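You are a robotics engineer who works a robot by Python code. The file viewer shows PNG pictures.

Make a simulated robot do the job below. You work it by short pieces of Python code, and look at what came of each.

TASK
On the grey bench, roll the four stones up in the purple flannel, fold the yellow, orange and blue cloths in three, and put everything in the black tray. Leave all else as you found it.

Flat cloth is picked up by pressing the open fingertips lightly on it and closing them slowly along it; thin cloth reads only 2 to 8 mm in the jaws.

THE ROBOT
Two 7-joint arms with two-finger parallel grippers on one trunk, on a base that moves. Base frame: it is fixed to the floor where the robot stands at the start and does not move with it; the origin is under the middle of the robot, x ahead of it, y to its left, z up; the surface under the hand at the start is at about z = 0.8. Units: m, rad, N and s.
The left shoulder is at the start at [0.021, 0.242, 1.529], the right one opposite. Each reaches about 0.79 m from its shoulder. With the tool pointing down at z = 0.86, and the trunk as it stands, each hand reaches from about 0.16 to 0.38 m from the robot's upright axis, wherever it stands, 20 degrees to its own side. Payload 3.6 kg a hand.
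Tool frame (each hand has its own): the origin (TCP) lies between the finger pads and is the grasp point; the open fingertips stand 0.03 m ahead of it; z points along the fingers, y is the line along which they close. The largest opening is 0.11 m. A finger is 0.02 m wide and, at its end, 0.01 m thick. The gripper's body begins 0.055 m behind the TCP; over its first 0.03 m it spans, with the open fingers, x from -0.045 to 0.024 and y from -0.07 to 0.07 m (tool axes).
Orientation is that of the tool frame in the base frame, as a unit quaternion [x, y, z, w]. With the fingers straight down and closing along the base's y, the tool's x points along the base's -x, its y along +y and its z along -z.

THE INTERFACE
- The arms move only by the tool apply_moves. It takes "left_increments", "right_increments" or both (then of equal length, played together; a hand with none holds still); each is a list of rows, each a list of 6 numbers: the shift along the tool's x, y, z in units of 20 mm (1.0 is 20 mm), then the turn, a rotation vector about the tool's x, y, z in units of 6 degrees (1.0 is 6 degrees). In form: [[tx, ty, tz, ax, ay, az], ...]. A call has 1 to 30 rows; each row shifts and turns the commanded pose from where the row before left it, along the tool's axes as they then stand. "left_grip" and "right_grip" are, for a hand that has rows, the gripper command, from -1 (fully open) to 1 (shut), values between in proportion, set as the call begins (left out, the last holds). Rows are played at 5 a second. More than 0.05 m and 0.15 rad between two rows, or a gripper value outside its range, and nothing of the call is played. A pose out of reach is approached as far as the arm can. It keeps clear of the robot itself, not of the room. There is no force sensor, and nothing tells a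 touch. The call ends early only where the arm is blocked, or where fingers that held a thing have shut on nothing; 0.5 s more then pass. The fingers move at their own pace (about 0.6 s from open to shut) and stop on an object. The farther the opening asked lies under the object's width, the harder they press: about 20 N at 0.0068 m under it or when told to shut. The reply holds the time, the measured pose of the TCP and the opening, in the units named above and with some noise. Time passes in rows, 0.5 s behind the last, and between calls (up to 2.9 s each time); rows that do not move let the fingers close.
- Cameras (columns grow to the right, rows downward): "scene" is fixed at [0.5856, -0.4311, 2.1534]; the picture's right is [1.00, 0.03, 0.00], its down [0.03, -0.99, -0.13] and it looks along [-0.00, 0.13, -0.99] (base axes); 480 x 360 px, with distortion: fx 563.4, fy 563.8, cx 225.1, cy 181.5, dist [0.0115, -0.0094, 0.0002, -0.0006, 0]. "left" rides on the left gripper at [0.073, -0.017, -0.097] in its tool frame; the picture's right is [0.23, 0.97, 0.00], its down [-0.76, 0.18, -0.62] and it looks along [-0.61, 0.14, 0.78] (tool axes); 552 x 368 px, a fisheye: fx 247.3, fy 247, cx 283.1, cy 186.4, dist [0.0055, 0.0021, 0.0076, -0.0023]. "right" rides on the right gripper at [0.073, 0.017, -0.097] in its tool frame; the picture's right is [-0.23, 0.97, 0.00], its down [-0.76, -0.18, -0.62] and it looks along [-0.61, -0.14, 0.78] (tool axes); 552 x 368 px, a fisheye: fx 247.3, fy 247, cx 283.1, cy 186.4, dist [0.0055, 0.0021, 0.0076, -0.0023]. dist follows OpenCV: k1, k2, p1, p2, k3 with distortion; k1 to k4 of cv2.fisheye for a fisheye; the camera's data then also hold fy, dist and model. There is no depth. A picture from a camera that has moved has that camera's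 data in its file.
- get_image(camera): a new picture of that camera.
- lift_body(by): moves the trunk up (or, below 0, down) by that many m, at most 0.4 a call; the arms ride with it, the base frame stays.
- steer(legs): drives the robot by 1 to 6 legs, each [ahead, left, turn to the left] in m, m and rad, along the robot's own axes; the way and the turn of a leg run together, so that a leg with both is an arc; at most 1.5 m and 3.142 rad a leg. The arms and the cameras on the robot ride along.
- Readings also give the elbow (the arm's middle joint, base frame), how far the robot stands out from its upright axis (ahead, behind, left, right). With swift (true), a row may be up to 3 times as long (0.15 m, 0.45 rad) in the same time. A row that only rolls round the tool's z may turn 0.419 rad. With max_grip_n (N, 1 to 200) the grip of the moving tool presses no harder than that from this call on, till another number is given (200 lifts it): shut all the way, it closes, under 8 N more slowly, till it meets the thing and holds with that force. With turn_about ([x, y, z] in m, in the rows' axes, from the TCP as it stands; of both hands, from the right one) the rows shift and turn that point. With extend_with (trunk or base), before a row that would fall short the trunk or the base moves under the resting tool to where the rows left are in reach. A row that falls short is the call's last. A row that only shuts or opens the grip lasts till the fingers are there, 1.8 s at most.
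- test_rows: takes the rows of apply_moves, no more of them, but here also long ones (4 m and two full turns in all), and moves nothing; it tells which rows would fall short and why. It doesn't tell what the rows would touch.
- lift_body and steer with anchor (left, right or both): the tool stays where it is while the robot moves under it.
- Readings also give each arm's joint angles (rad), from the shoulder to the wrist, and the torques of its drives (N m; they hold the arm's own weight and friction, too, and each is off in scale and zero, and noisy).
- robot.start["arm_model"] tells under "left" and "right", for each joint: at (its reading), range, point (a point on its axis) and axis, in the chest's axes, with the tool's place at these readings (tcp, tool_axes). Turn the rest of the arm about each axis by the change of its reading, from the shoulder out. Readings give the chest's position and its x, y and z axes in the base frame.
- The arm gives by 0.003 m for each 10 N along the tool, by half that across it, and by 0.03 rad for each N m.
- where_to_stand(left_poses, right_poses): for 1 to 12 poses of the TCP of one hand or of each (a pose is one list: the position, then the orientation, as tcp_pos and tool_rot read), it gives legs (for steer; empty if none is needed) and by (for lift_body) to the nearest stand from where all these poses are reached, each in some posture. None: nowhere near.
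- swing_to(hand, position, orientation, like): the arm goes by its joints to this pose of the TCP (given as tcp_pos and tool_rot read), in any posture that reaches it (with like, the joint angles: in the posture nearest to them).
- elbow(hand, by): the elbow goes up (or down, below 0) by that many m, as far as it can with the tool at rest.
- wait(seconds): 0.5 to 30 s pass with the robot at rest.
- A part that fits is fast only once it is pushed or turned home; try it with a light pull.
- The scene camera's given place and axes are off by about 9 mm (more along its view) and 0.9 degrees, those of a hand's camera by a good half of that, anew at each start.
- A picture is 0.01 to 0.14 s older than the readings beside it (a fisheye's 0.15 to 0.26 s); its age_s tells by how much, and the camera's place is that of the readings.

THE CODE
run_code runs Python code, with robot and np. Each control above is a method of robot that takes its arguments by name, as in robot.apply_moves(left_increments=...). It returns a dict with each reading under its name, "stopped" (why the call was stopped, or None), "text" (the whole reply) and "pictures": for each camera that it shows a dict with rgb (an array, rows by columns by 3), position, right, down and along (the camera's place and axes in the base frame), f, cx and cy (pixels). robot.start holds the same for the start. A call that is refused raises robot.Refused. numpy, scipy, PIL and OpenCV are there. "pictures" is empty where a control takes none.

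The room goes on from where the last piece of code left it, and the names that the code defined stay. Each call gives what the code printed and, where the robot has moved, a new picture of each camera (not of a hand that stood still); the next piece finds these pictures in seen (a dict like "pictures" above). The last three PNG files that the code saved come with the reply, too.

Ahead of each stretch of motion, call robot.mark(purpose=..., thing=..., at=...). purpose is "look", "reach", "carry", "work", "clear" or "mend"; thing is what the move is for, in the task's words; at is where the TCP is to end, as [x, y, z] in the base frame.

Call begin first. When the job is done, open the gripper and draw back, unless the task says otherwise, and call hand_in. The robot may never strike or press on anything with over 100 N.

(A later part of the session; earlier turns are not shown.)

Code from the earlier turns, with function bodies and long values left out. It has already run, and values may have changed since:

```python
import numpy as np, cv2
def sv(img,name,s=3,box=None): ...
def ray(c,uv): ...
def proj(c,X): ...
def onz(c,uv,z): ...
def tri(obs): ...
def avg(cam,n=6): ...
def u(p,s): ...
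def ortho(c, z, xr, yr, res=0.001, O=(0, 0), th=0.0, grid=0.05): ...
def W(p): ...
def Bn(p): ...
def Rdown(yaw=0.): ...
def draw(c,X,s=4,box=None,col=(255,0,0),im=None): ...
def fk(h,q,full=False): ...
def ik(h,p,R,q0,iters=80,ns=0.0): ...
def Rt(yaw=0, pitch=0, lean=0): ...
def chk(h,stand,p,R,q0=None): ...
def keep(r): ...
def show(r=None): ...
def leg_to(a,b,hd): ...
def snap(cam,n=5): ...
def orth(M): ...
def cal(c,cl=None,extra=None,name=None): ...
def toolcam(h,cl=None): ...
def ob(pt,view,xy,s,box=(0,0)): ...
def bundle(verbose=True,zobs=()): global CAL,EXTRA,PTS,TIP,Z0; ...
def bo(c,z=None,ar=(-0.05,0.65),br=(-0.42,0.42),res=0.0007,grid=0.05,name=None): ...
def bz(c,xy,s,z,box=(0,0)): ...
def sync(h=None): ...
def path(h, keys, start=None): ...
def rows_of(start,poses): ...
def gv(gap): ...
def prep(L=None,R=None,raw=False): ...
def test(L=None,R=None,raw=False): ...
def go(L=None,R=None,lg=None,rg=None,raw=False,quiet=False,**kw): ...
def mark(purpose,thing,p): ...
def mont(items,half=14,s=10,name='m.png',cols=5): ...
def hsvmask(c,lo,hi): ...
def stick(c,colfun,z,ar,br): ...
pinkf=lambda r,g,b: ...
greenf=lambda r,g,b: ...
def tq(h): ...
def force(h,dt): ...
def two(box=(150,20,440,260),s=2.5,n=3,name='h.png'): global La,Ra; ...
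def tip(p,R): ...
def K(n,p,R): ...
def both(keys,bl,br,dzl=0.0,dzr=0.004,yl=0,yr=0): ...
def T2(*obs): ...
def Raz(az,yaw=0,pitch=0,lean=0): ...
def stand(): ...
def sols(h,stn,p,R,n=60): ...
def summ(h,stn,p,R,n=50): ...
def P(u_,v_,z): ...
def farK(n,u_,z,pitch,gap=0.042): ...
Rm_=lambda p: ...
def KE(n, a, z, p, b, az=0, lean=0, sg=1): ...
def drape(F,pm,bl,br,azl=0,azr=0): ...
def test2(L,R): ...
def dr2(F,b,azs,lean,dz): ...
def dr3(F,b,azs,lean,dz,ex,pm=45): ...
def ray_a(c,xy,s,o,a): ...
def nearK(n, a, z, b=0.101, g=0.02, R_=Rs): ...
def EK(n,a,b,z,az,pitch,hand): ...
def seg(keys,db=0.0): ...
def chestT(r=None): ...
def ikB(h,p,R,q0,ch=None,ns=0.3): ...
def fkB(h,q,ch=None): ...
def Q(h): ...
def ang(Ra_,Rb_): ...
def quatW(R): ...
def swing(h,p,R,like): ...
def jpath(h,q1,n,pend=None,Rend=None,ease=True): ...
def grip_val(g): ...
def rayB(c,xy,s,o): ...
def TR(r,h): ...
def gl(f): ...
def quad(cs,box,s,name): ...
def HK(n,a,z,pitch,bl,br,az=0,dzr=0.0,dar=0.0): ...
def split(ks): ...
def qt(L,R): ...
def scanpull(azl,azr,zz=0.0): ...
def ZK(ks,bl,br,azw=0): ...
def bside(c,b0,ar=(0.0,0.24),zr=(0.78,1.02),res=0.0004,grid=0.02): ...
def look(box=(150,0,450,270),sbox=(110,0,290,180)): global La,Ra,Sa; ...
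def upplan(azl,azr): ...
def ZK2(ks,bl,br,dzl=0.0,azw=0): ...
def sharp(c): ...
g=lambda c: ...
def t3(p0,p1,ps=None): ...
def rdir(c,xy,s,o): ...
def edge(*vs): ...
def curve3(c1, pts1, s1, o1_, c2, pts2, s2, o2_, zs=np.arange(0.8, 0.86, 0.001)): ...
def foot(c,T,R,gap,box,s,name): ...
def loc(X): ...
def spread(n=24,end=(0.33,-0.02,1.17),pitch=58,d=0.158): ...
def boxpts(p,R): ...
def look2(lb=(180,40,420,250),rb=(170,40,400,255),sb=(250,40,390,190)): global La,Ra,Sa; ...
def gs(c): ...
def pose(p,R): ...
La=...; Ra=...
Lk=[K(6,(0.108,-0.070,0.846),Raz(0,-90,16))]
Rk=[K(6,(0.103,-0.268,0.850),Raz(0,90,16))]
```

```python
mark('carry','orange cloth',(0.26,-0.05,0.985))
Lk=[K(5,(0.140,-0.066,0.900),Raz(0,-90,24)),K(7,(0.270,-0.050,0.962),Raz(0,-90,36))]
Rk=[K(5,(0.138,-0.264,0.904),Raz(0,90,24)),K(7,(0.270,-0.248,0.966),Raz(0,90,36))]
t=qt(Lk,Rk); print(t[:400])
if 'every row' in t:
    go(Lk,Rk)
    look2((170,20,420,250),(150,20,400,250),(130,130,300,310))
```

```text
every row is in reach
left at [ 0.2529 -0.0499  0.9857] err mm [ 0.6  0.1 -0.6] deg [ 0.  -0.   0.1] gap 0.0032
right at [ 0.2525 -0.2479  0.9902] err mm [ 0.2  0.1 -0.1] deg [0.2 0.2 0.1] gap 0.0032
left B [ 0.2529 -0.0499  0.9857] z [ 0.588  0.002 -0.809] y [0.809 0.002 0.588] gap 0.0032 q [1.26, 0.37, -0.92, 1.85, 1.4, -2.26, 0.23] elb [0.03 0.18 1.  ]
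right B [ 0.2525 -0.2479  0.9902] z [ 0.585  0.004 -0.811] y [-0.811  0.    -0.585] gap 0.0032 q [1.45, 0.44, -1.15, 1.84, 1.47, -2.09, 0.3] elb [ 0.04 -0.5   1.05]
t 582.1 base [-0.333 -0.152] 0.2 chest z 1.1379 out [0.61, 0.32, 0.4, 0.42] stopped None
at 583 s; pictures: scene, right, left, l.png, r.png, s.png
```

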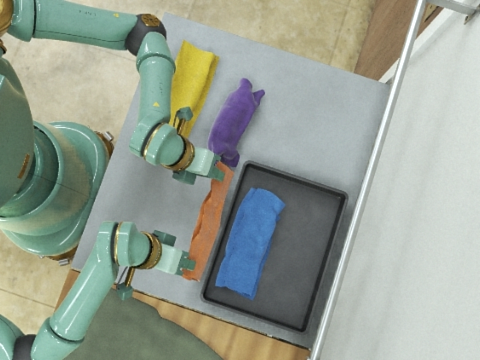

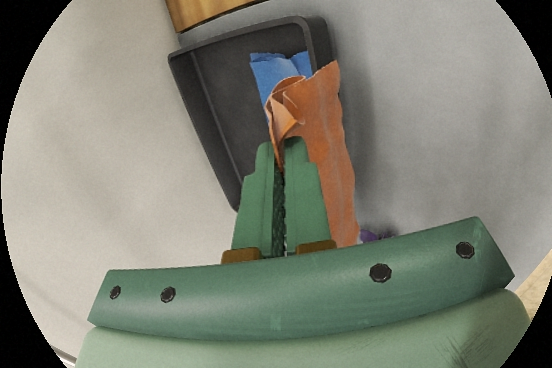

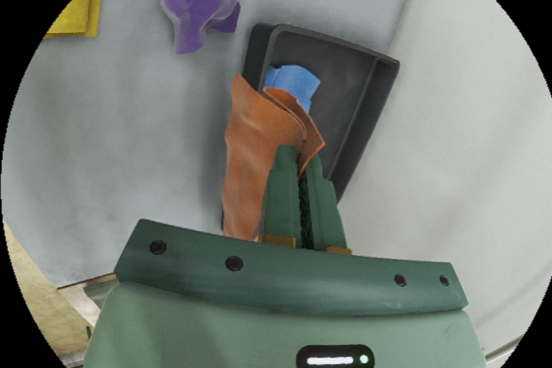

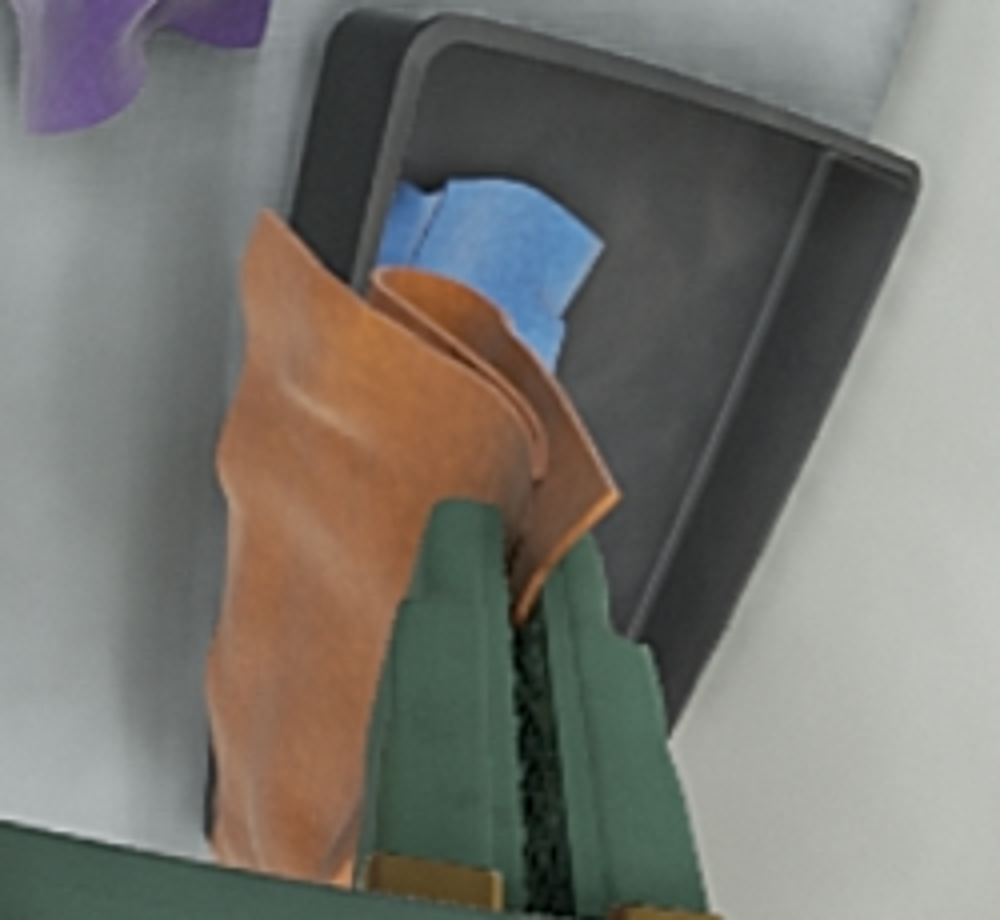

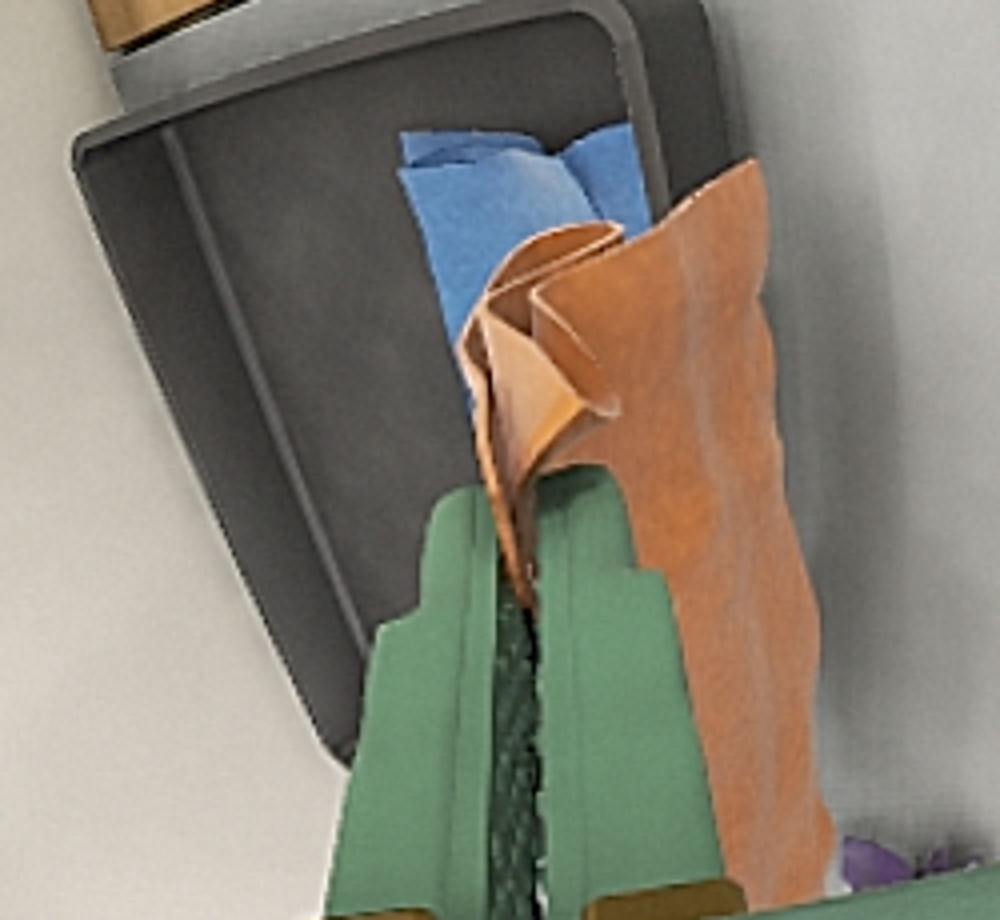

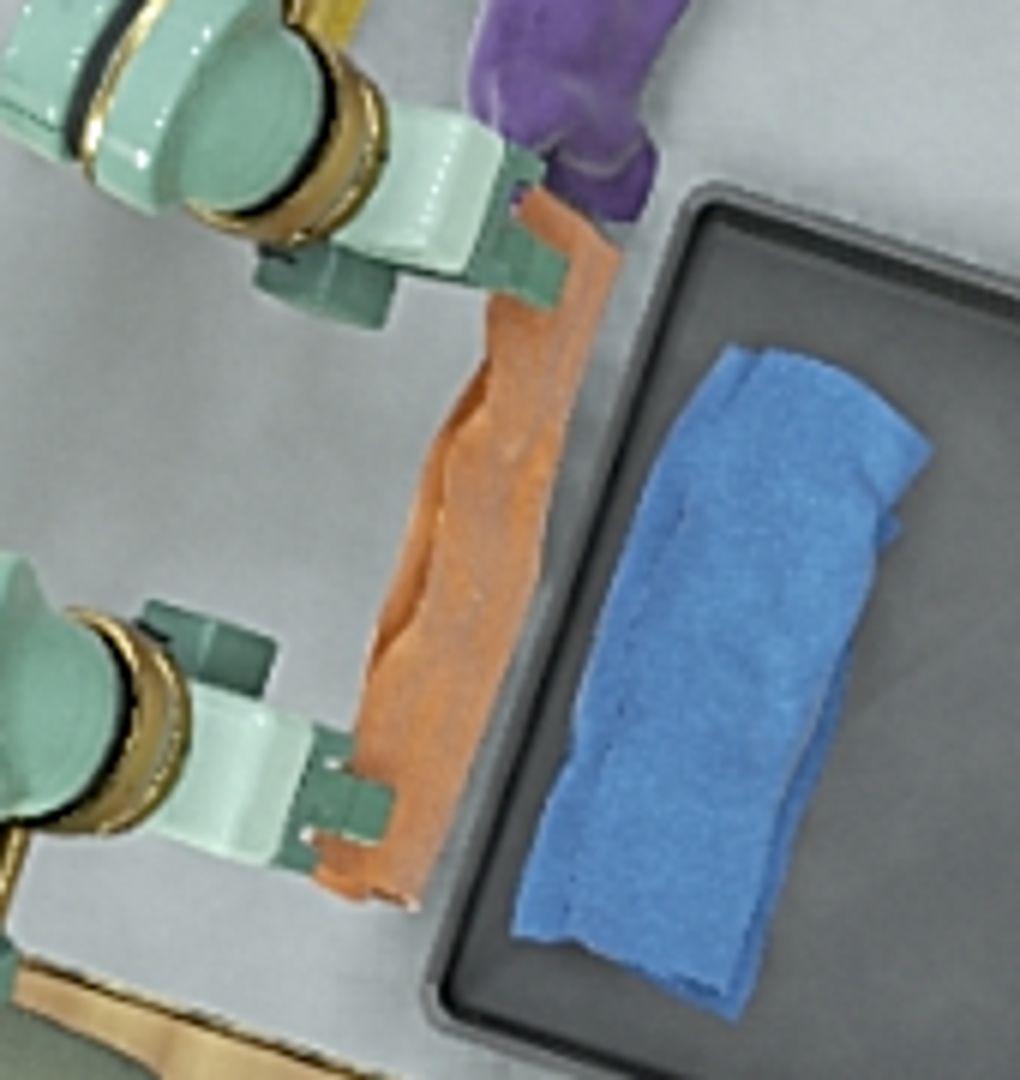

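```python
def onb(c,xy,s,o,b):
    p1=bz(c,xy,s,0.80,o); p2=bz(c,xy,s,0.90,o); t=(b-p1[1])/(p2[1]-p1[1]); return (p1+t*(p2-p1)).round(4)
for b in (-0.018,-0.022,-0.026): print('L',onb(La,(265,212),4,(170,20),b),onb(La,(378,275),4,(170,20),b))
for b in (-0.271,-0.275,-0.279): print('R',onb(Ra,(752,160),4,(150,20),b),onb(Ra,(618,228),4,(150,20),b))
# rays for the hem's middle in both cameras
for xy in [(222,460),(210,670),(215,840)]: print('Lr',[bz(La,xy,4,z,(170,20)).round(3) for z in (0.85,0.865,0.88)])
for xy in [(762,295),(780,470),(820,640),(835,850)]: print('Rr',[bz(Ra,xy,4,z,(150,20)).round(3) for z in (0.85,0.865,0.88)])
```

```text
Traceback (most recent call last):
  File "code273", line 3, in <module>
    for b in (-0.018,-0.022,-0.026): print('L',onb(La,(265,212),4,(170,20),b),onb(La,(378,275),4,(170,20),b))
                                               ~~~^^^^^^^^^^^^^^^^^^^^^^^^^^^
  File "code273", line 2, in onb
    p1=bz(c,xy,s,0.80,o); p2=bz(c,xy,s,0.90,o); t=(b-p1[1])/(p2[1]-p1[1]); return (p1+t*(p2-p1)).round(4)
                                                     ~~^^^
IndexError: index 1 is out of bounds for axis 0 with size 1
at 583 s; pictures: none, as the robot has not moved
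```

```python
def b1(c,xy,s,z,o): return np.asarray(bz(c,[xy],s,z,o)).reshape(-1)
def onb(c,xy,s,o,b):
    p1=b1(c,xy,s,0.80,o); p2=b1(c,xy,s,0.90,o); t=(b-p1[1])/(p2[1]-p1[1]); return (p1+t*(p2-p1)).round(4)
for b in (-0.018,-0.022,-0.026): print('L',onb(La,(265,212),4,(170,20),b),onb(La,(378,275),4,(170,20),b))
for b in (-0.271,-0.275,-0.279): print('R',onb(Ra,(752,160),4,(150,20),b),onb(Ra,(618,228),4,(150,20),b))
for xy in [(222,460),(210,670),(215,840)]: print('Lr',[b1(La,xy,4,z,(170,20)).round(3).tolist() for z in (0.85,0.865,0.88)])
for xy in [(762,295),(780,470),(820,640),(835,850)]: print('Rr',[b1(Ra,xy,4,z,(150,20)).round(3).tolist() for z in (0.85,0.865,0.88)])
```

```text
L [ 0.2584 -0.018   0.8905] [ 0.2612 -0.018   0.9262]
L [ 0.2661 -0.022   0.876 ] [ 0.2691 -0.022   0.9148]
L [ 0.2737 -0.026   0.8614] [ 0.277  -0.026   0.9035]
R [ 0.2927 -0.271   0.8376] [ 0.2941 -0.271   0.8967]
R [ 0.2831 -0.275   0.8573] [ 0.2843 -0.275   0.911 ]
R [ 0.2734 -0.279   0.877 ] [ 0.2745 -0.279   0.9253]
Lr [[0.278, -0.095, 0.85], [0.271, -0.086, 0.865], [0.263, -0.077, 0.88]]
Lr [[0.282, -0.166, 0.85], [0.274, -0.152, 0.865], [0.266, -0.138, 0.88]]
Lr [[0.29, -0.249, 0.85], [0.282, -0.228, 0.865], [0.273, -0.208, 0.88]]
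Rr [[0.289, -0.241, 0.85], [0.282, -0.246, 0.865], [0.274, -0.251, 0.88]]
Rr [[0.291, -0.193, 0.85], [0.283, -0.202, 0.865], [0.275, -0.211, 0.88]]
Rr [[0.283, -0.139, 0.85], [0.276, -0.152, 0.865], [0.269, -0.165, 0.88]]
Rr [[0.281, -0.047, 0.85], [0.274, -0.067, 0.865], [0.267, -0.086, 0.88]]
at 583 s; pictures: none, as the robot has not moved
```

```python
mark('carry','orange cloth',(0.52,-0.05,0.925))
r=keep(robot.steer(legs=[leg_to(-0.208,-0.150,0)])); sync(); show()
Lk,Rk=ZK2([(4,0.480,0.962,42),(4,0.535,0.930,46),(3,0.541,0.907,46)],-0.049,-0.247,-0.004)
t=qt(Lk,Rk); print(t[:500])
Lk2,Rk2=ZK2([(4,0.480,0.962,42),(4,0.535,0.930,46),(3,0.541,0.907,46),(3,0.520,0.890,44),(4,0.485,0.862,40),(4,0.456,0.828,36)],-0.049,-0.247,-0.004)
print(qt(Lk2,Rk2)[:500])
if 'every row' in t:
    go(Lk,Rk)
    look2((170,20,450,270),(120,20,400,270),(200,130,380,350))
```

```text
left B [ 0.38   -0.0541  0.9859] z [ 0.59  -0.005 -0.807] y [ 0.807 -0.005  0.59 ] gap 0.0032 q [1.26, 0.37, -0.92, 1.85, 1.4, -2.26, 0.23] elb [0.16 0.18 1.  ]
right B [ 0.3777 -0.252   0.9905] z [ 0.585 -0.    -0.811] y [-0.811  0.008 -0.585] gap 0.0032 q [1.45, 0.44, -1.15, 1.84, 1.47, -2.09, 0.3] elb [ 0.16 -0.51  1.05]
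t 585.1 base [-0.206 -0.155] -0.3 chest z 1.1377 out [0.61, 0.32, 0.4, 0.42] stopped None
every row is in reach
every row is in reach
left at [ 0.5197 -0.049   0.9231] err mm [ 0.3  0.  -0.7] deg [0.1 0.3 0.3] gap 0.0032
right at [ 0.5203 -0.2483  0.9279] err mm [ 0.9 -1.3  0.1] deg [-0.2 -0.1 -0.4] gap 0.0032
left B [ 0.5197 -0.049   0.9231] z [ 0.716  0.004 -0.698] y [0.698 0.002 0.716] gap 0.0032 q [1.29, 0.24, -1.0, 1.24, 0.82, -1.47, -0.32] elb [0.17 0.14 1.01]
right B [ 0.5203 -0.2483  0.9279] z [ 0.72  -0.007 -0.694] y [-0.694  0.001 -0.72 ] gap 0.0032 q [1.4, 0.25, -1.18, 1.21, 0.9, -1.41, -0.22] elb [ 0.17 -0.45  1.03]
t 588.4 base [-0.206 -0.155] -0.3 chest z 1.1377 out [0.76, 0.32, 0.37, 0.37] stopped None
at 588 s; pictures: scene, right, left, l.png, r.png, s.png
```

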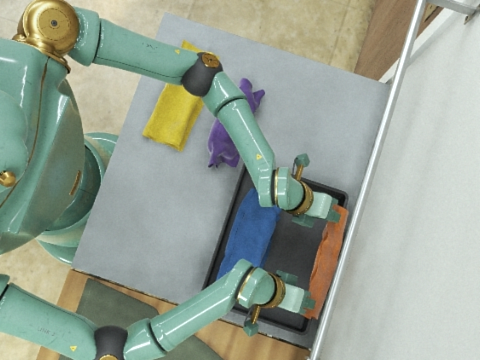

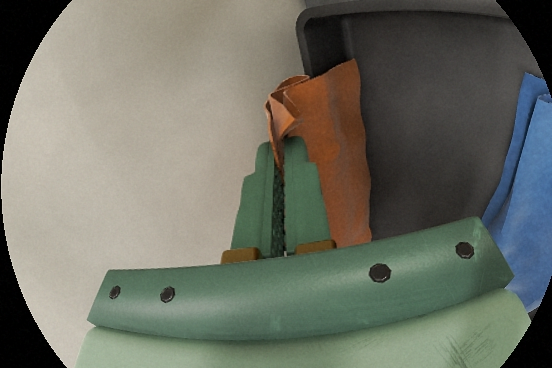

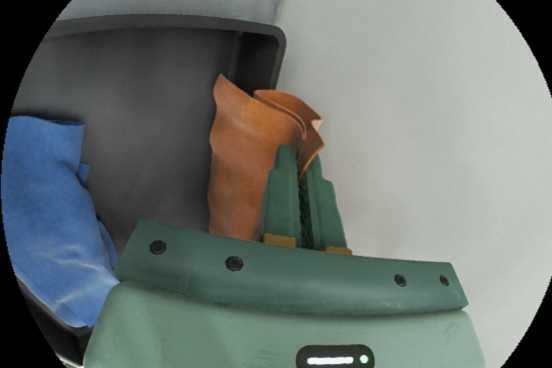

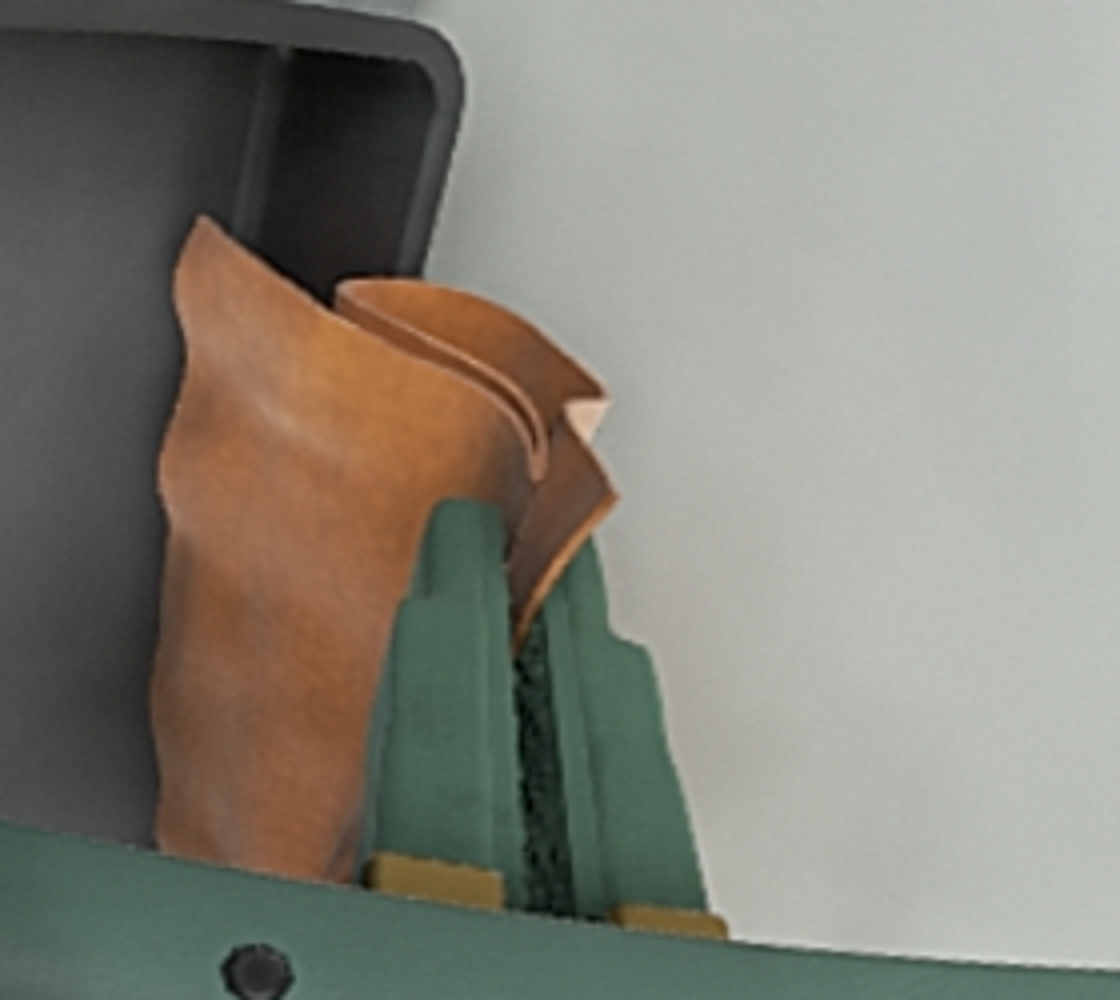

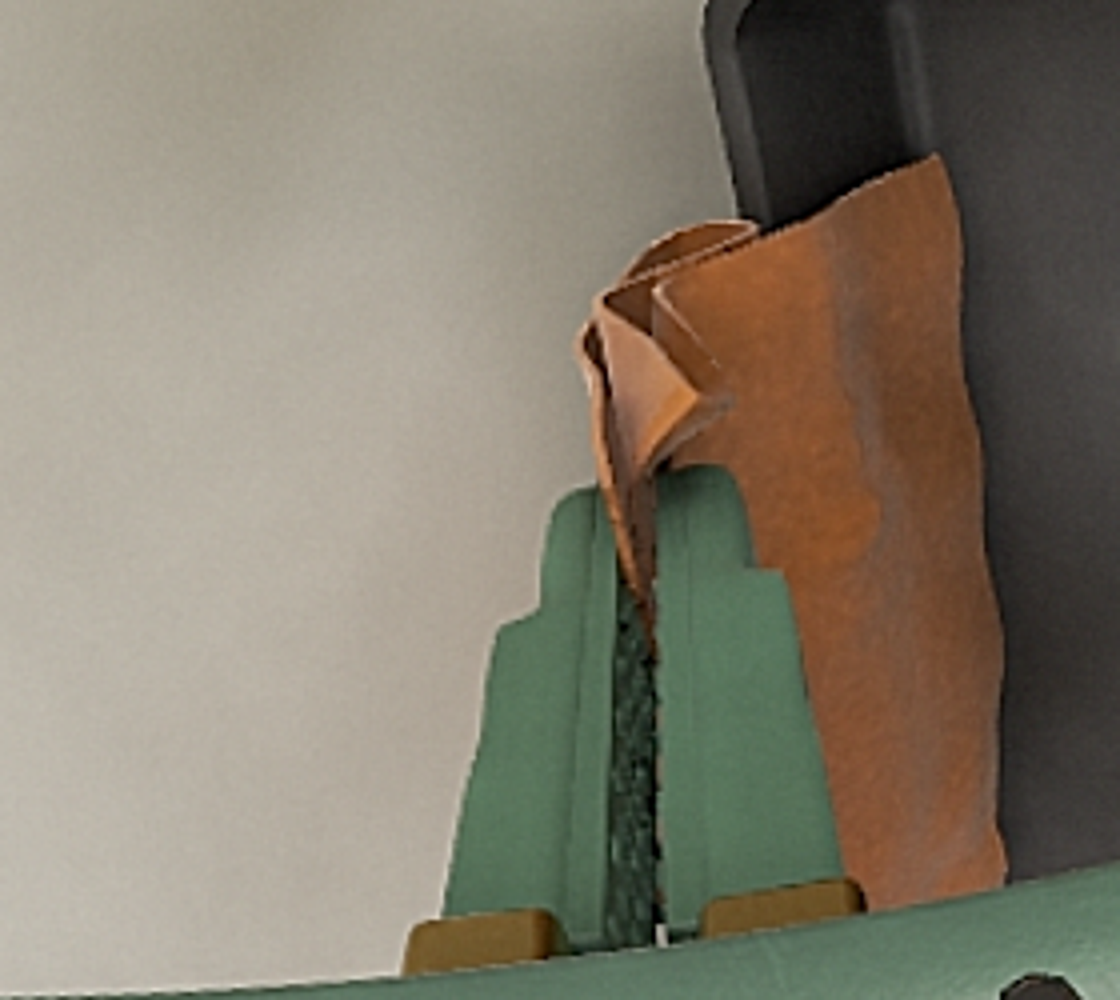

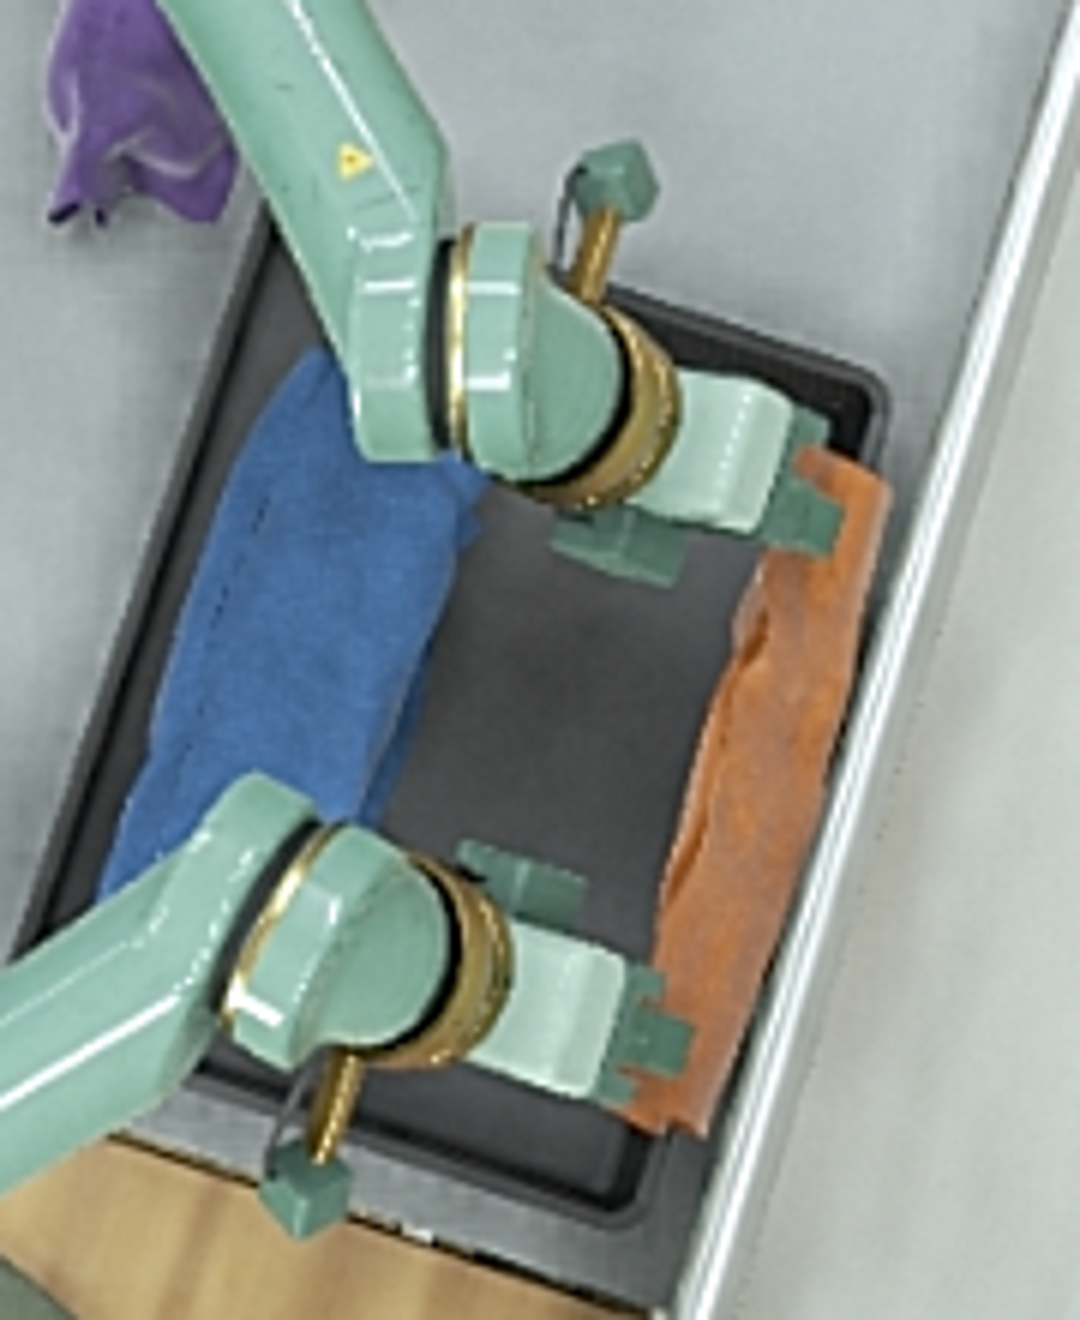

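```python
mark('carry','orange cloth',(0.465,-0.049,0.89))
Lk,Rk=ZK2([(3,0.527,0.897,45),(3,0.503,0.884,43),(3,0.484,0.868,41)],-0.049,-0.247,-0.004)
go(Lk,Rk,quiet=True)
look2((170,20,450,270),(120,20,400,270),(200,130,380,350))
```

```text
left at [ 0.4646 -0.049   0.8863] err mm [ 0.3 -0.  -0.3] deg [ 0.1 -0.1  0.2] gap 0.0032
right at [ 0.4646 -0.2481  0.8902] err mm [ 0.3 -1.1 -0.4] deg [ 0.  -0.2  0.1] gap 0.0032
at 591 s; pictures: scene, right, left, l.png, r.png, s.png
```

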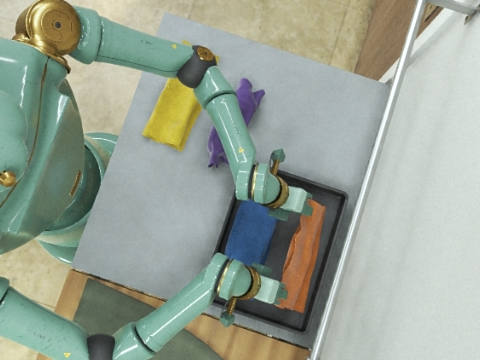

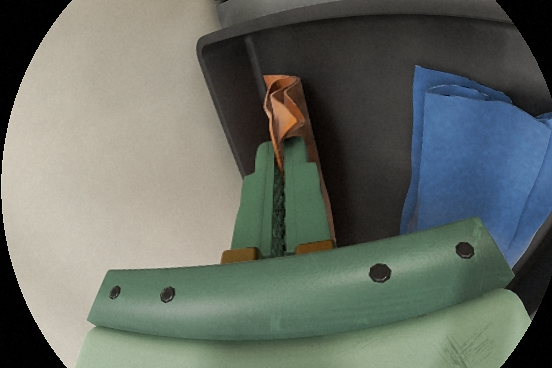

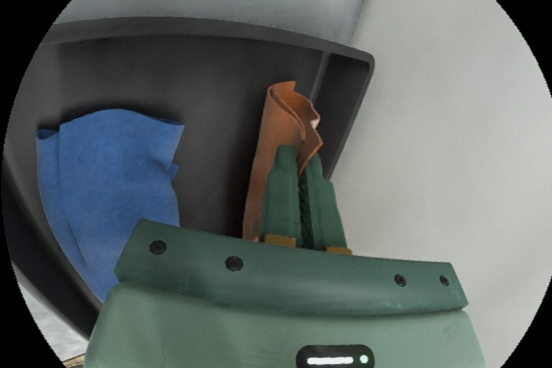

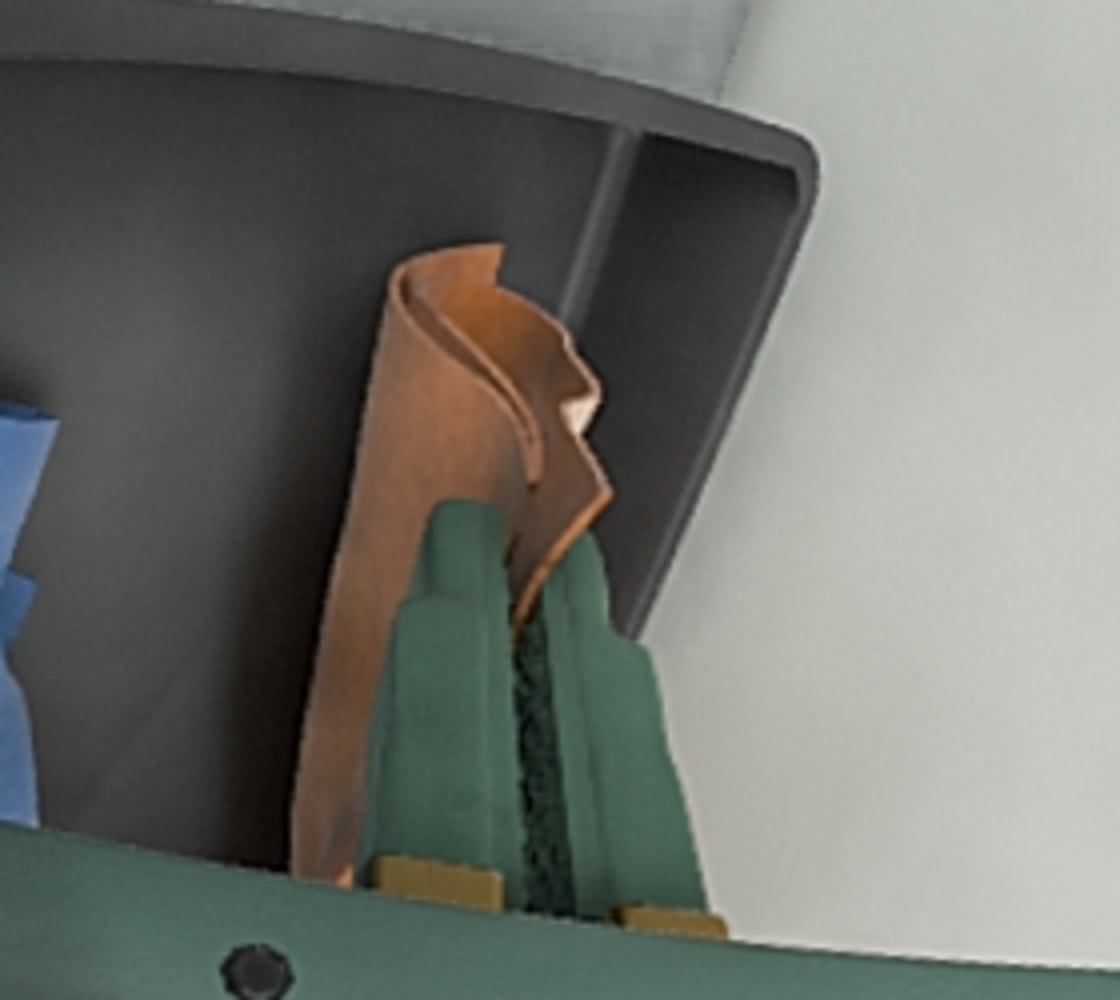

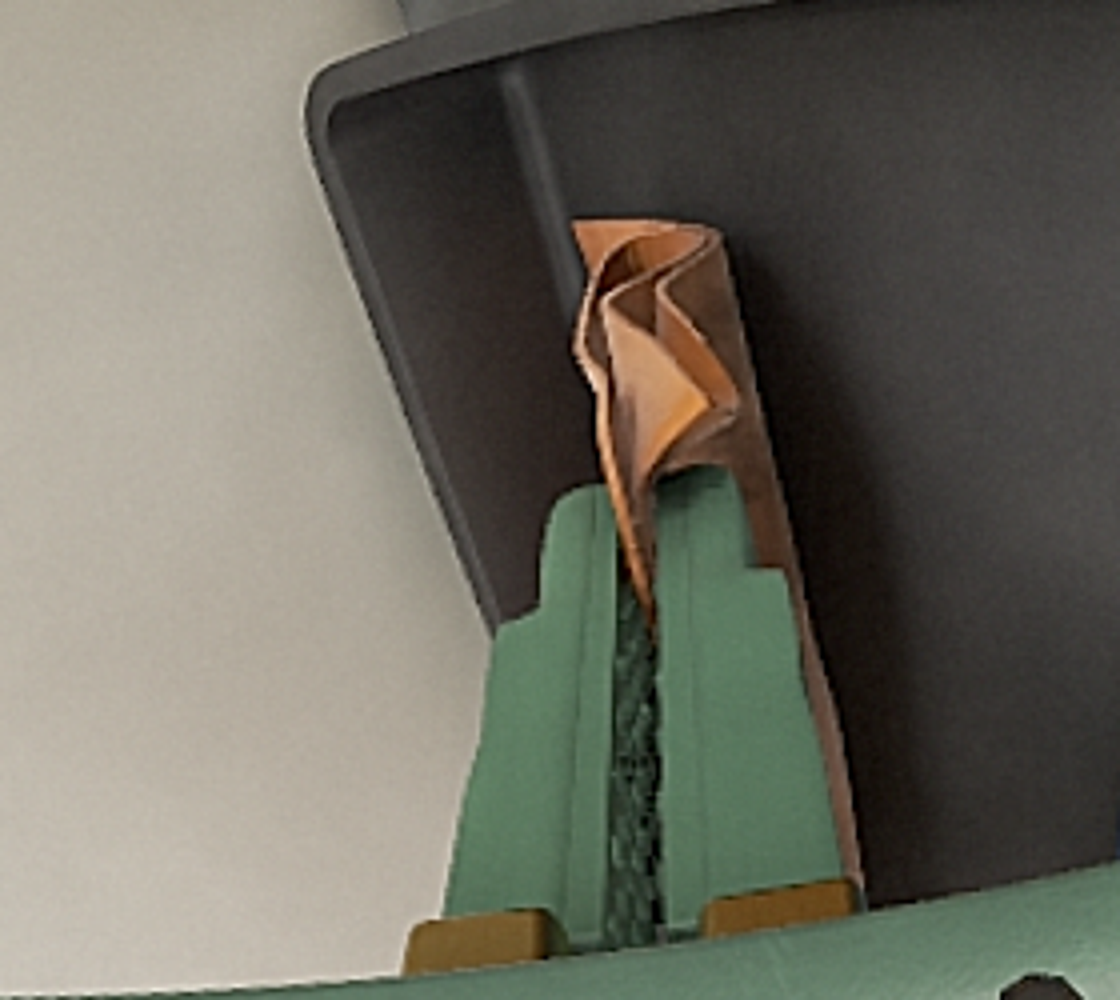

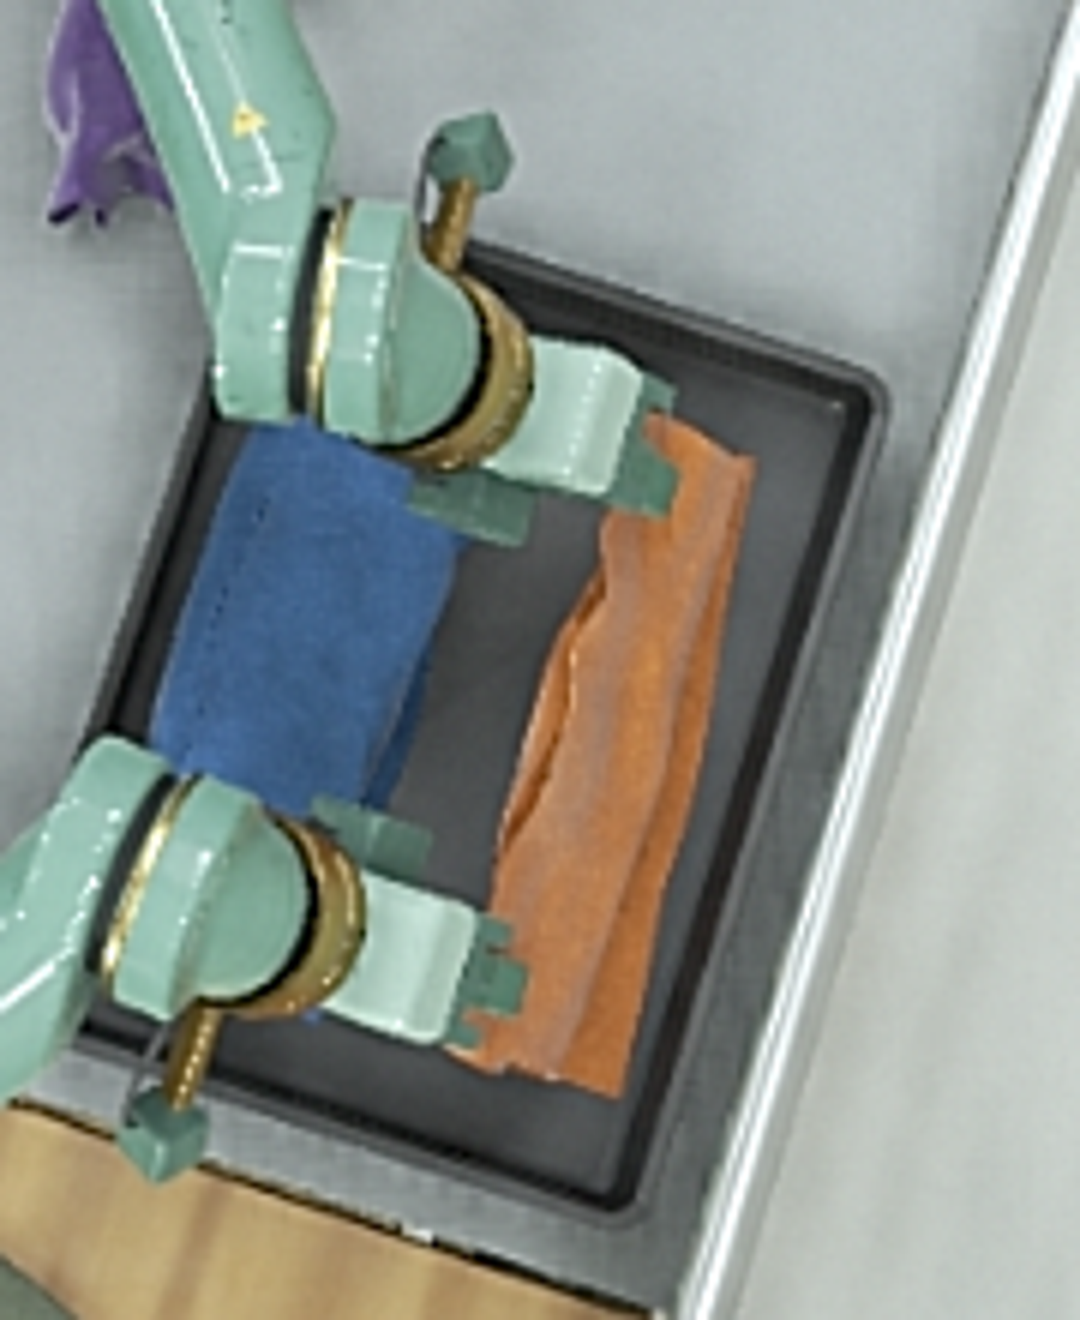

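```python
mark('carry','orange cloth',(0.43,-0.049,0.845))
Lk=[K(3,(0.466,-0.049,0.843),Raz(0,-90,40)),K(4,(0.448,-0.049,0.820),Raz(0,-90,38))]
Rk=[K(3,(0.469,-0.247,0.847),Raz(0,90,40)),K(4,(0.453,-0.247,0.824),Raz(0,90,38))]
print(qt(Lk,Rk)[:200])
go(Lk,Rk,quiet=True)
look2((170,20,450,270),(120,20,400,270),(200,130,380,350))
```

```text
every row is in reach
left at [ 0.4292 -0.0489  0.8427] err mm [-0.4  0.1 -0.9] deg [0.2 0.2 0.1] gap 0.0032
right at [ 0.435  -0.2478  0.8478] err mm [ 0.5 -0.8  0.2] deg [-0.   0.2  0.1] gap 0.0032
at 592 s; pictures: scene, right, left, l.png, r.png, s.png
```

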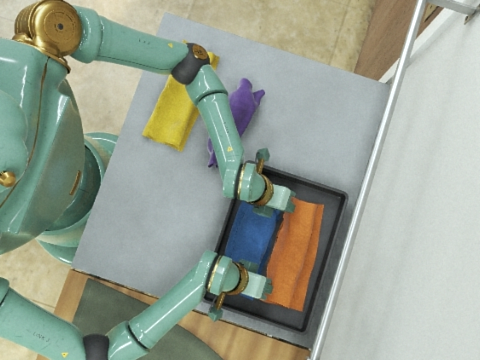

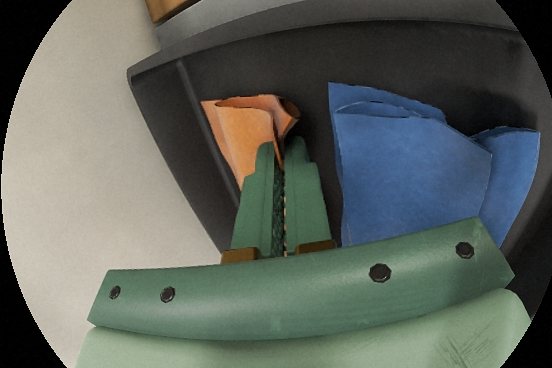

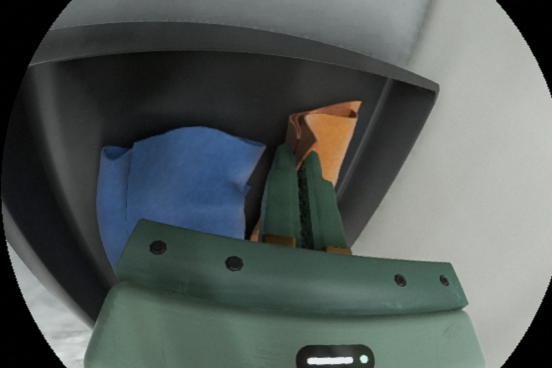

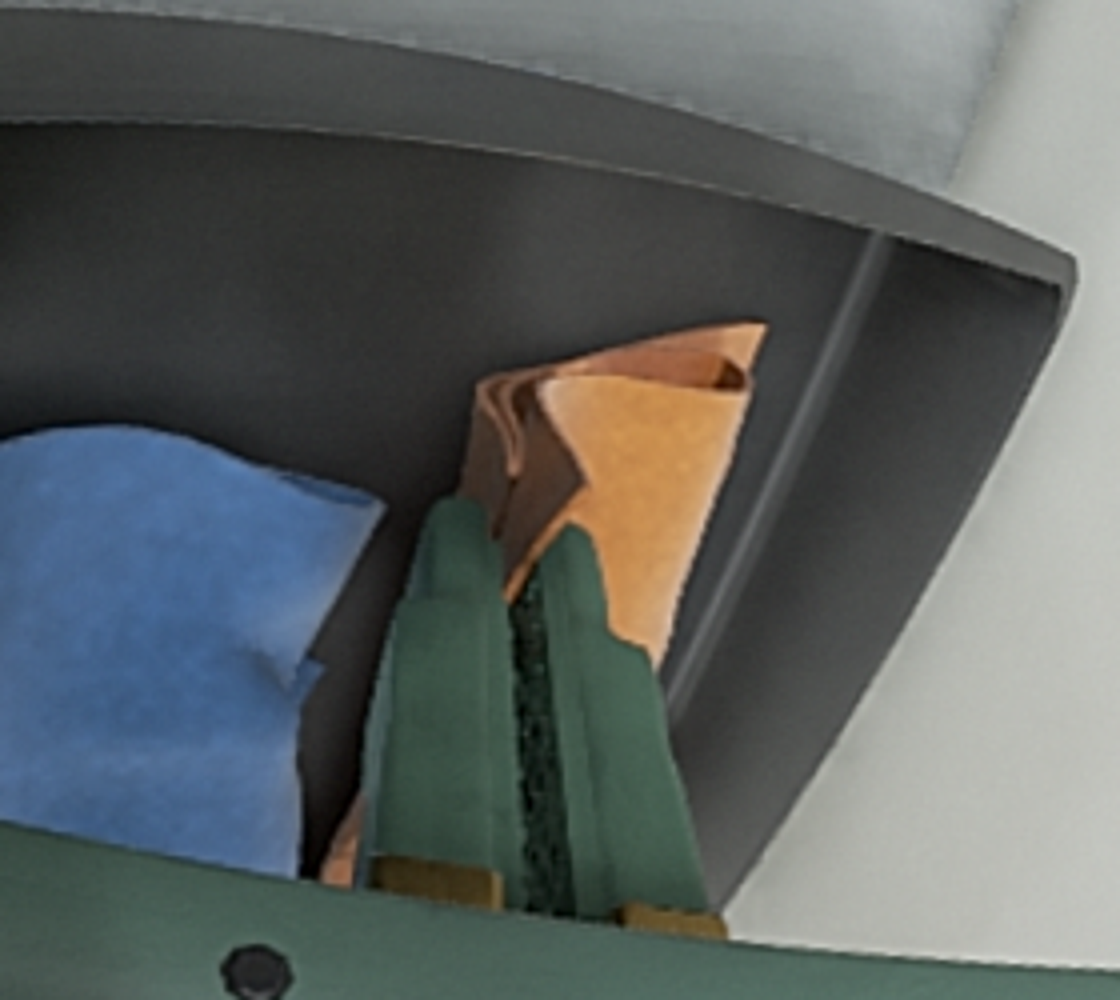

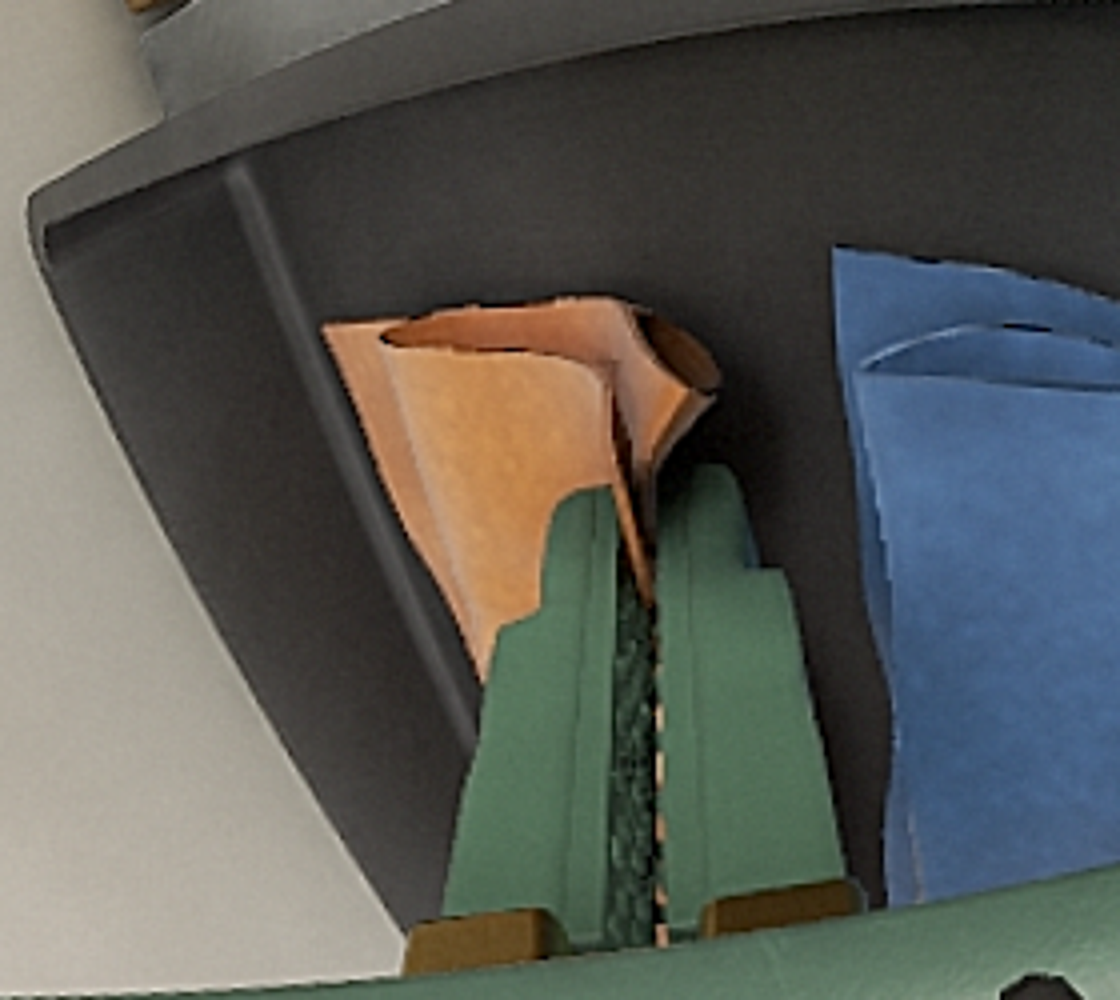

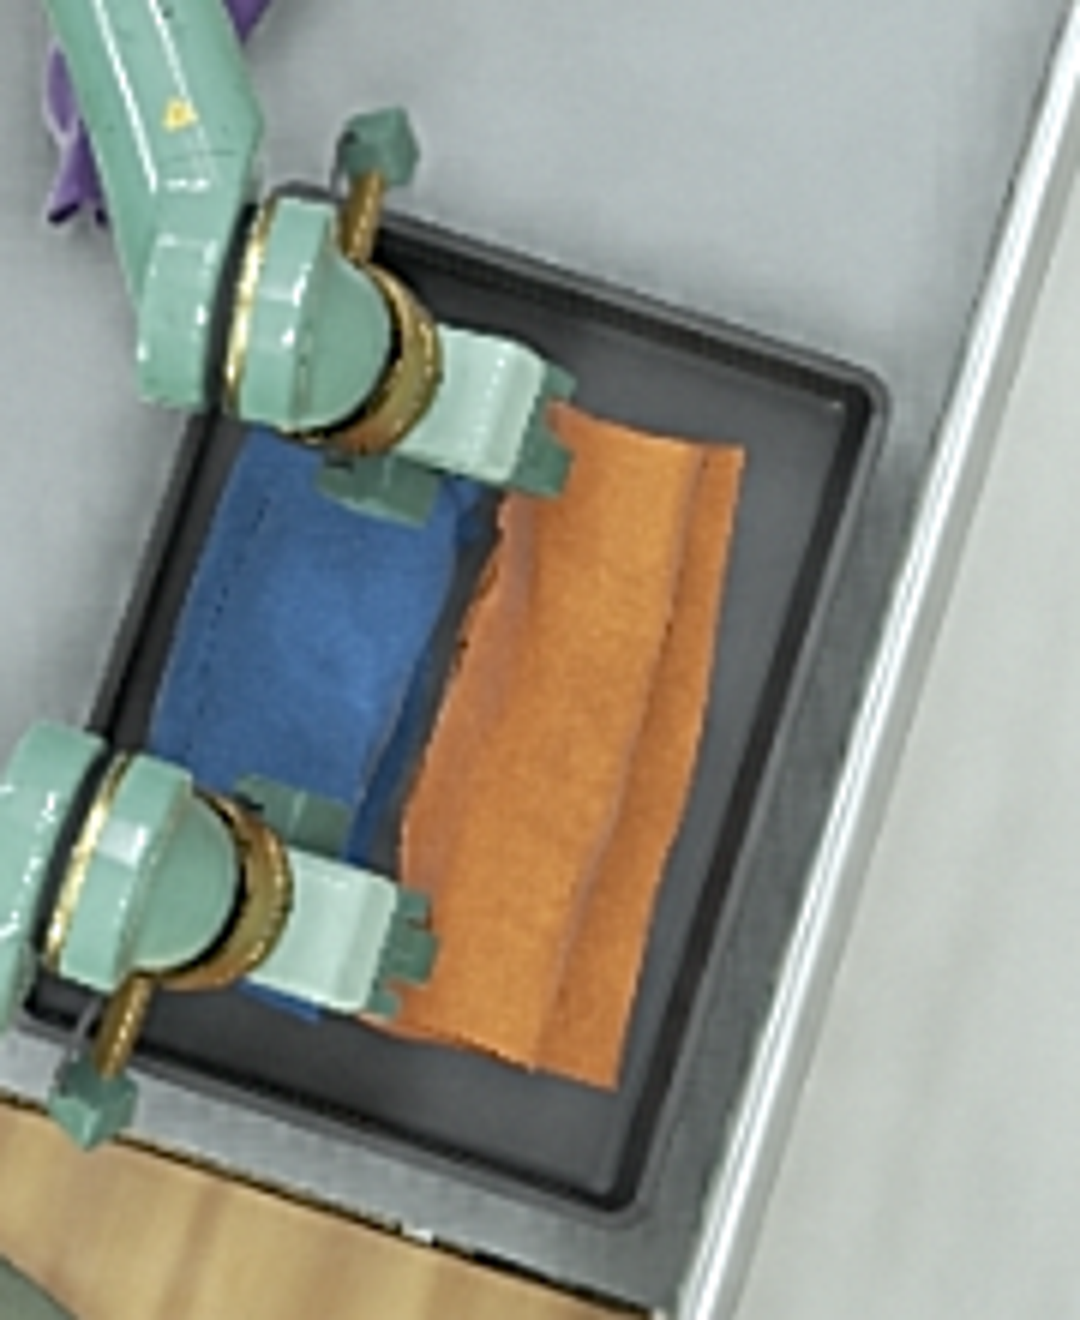

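```python
mark('clear','orange cloth',(0.395,-0.049,0.885))
Lk=[K(2,(0.447,-0.049,0.824),Raz(0,-90,38)),K(3,(0.428,-0.049,0.840),Raz(0,-90,36)),K(3,(0.414,-0.049,0.860),Raz(0,-90,28))]
Rk=[K(2,(0.452,-0.247,0.828),Raz(0,90,38)),K(3,(0.432,-0.247,0.844),Raz(0,90,36)),K(3,(0.418,-0.247,0.864),Raz(0,90,28))]
print(qt(Lk,Rk)[:200])
go(Lk,Rk,lg=0.018,rg=0.018,quiet=True)
look2((170,20,450,270),(120,20,400,270),(200,130,380,350))
```

```text
every row is in reach
left at [ 0.4006 -0.049   0.8863] err mm [ 0.6 -0.  -0.2] deg [0.2 0.3 0. ] gap 0.0182
right at [ 0.4046 -0.2478  0.8901] err mm [ 0.7 -0.8 -0.4] deg [-0.1  0.1  0.2] gap 0.0183
at 595 s; pictures: scene, right, left, l.png, r.png, s.png
```

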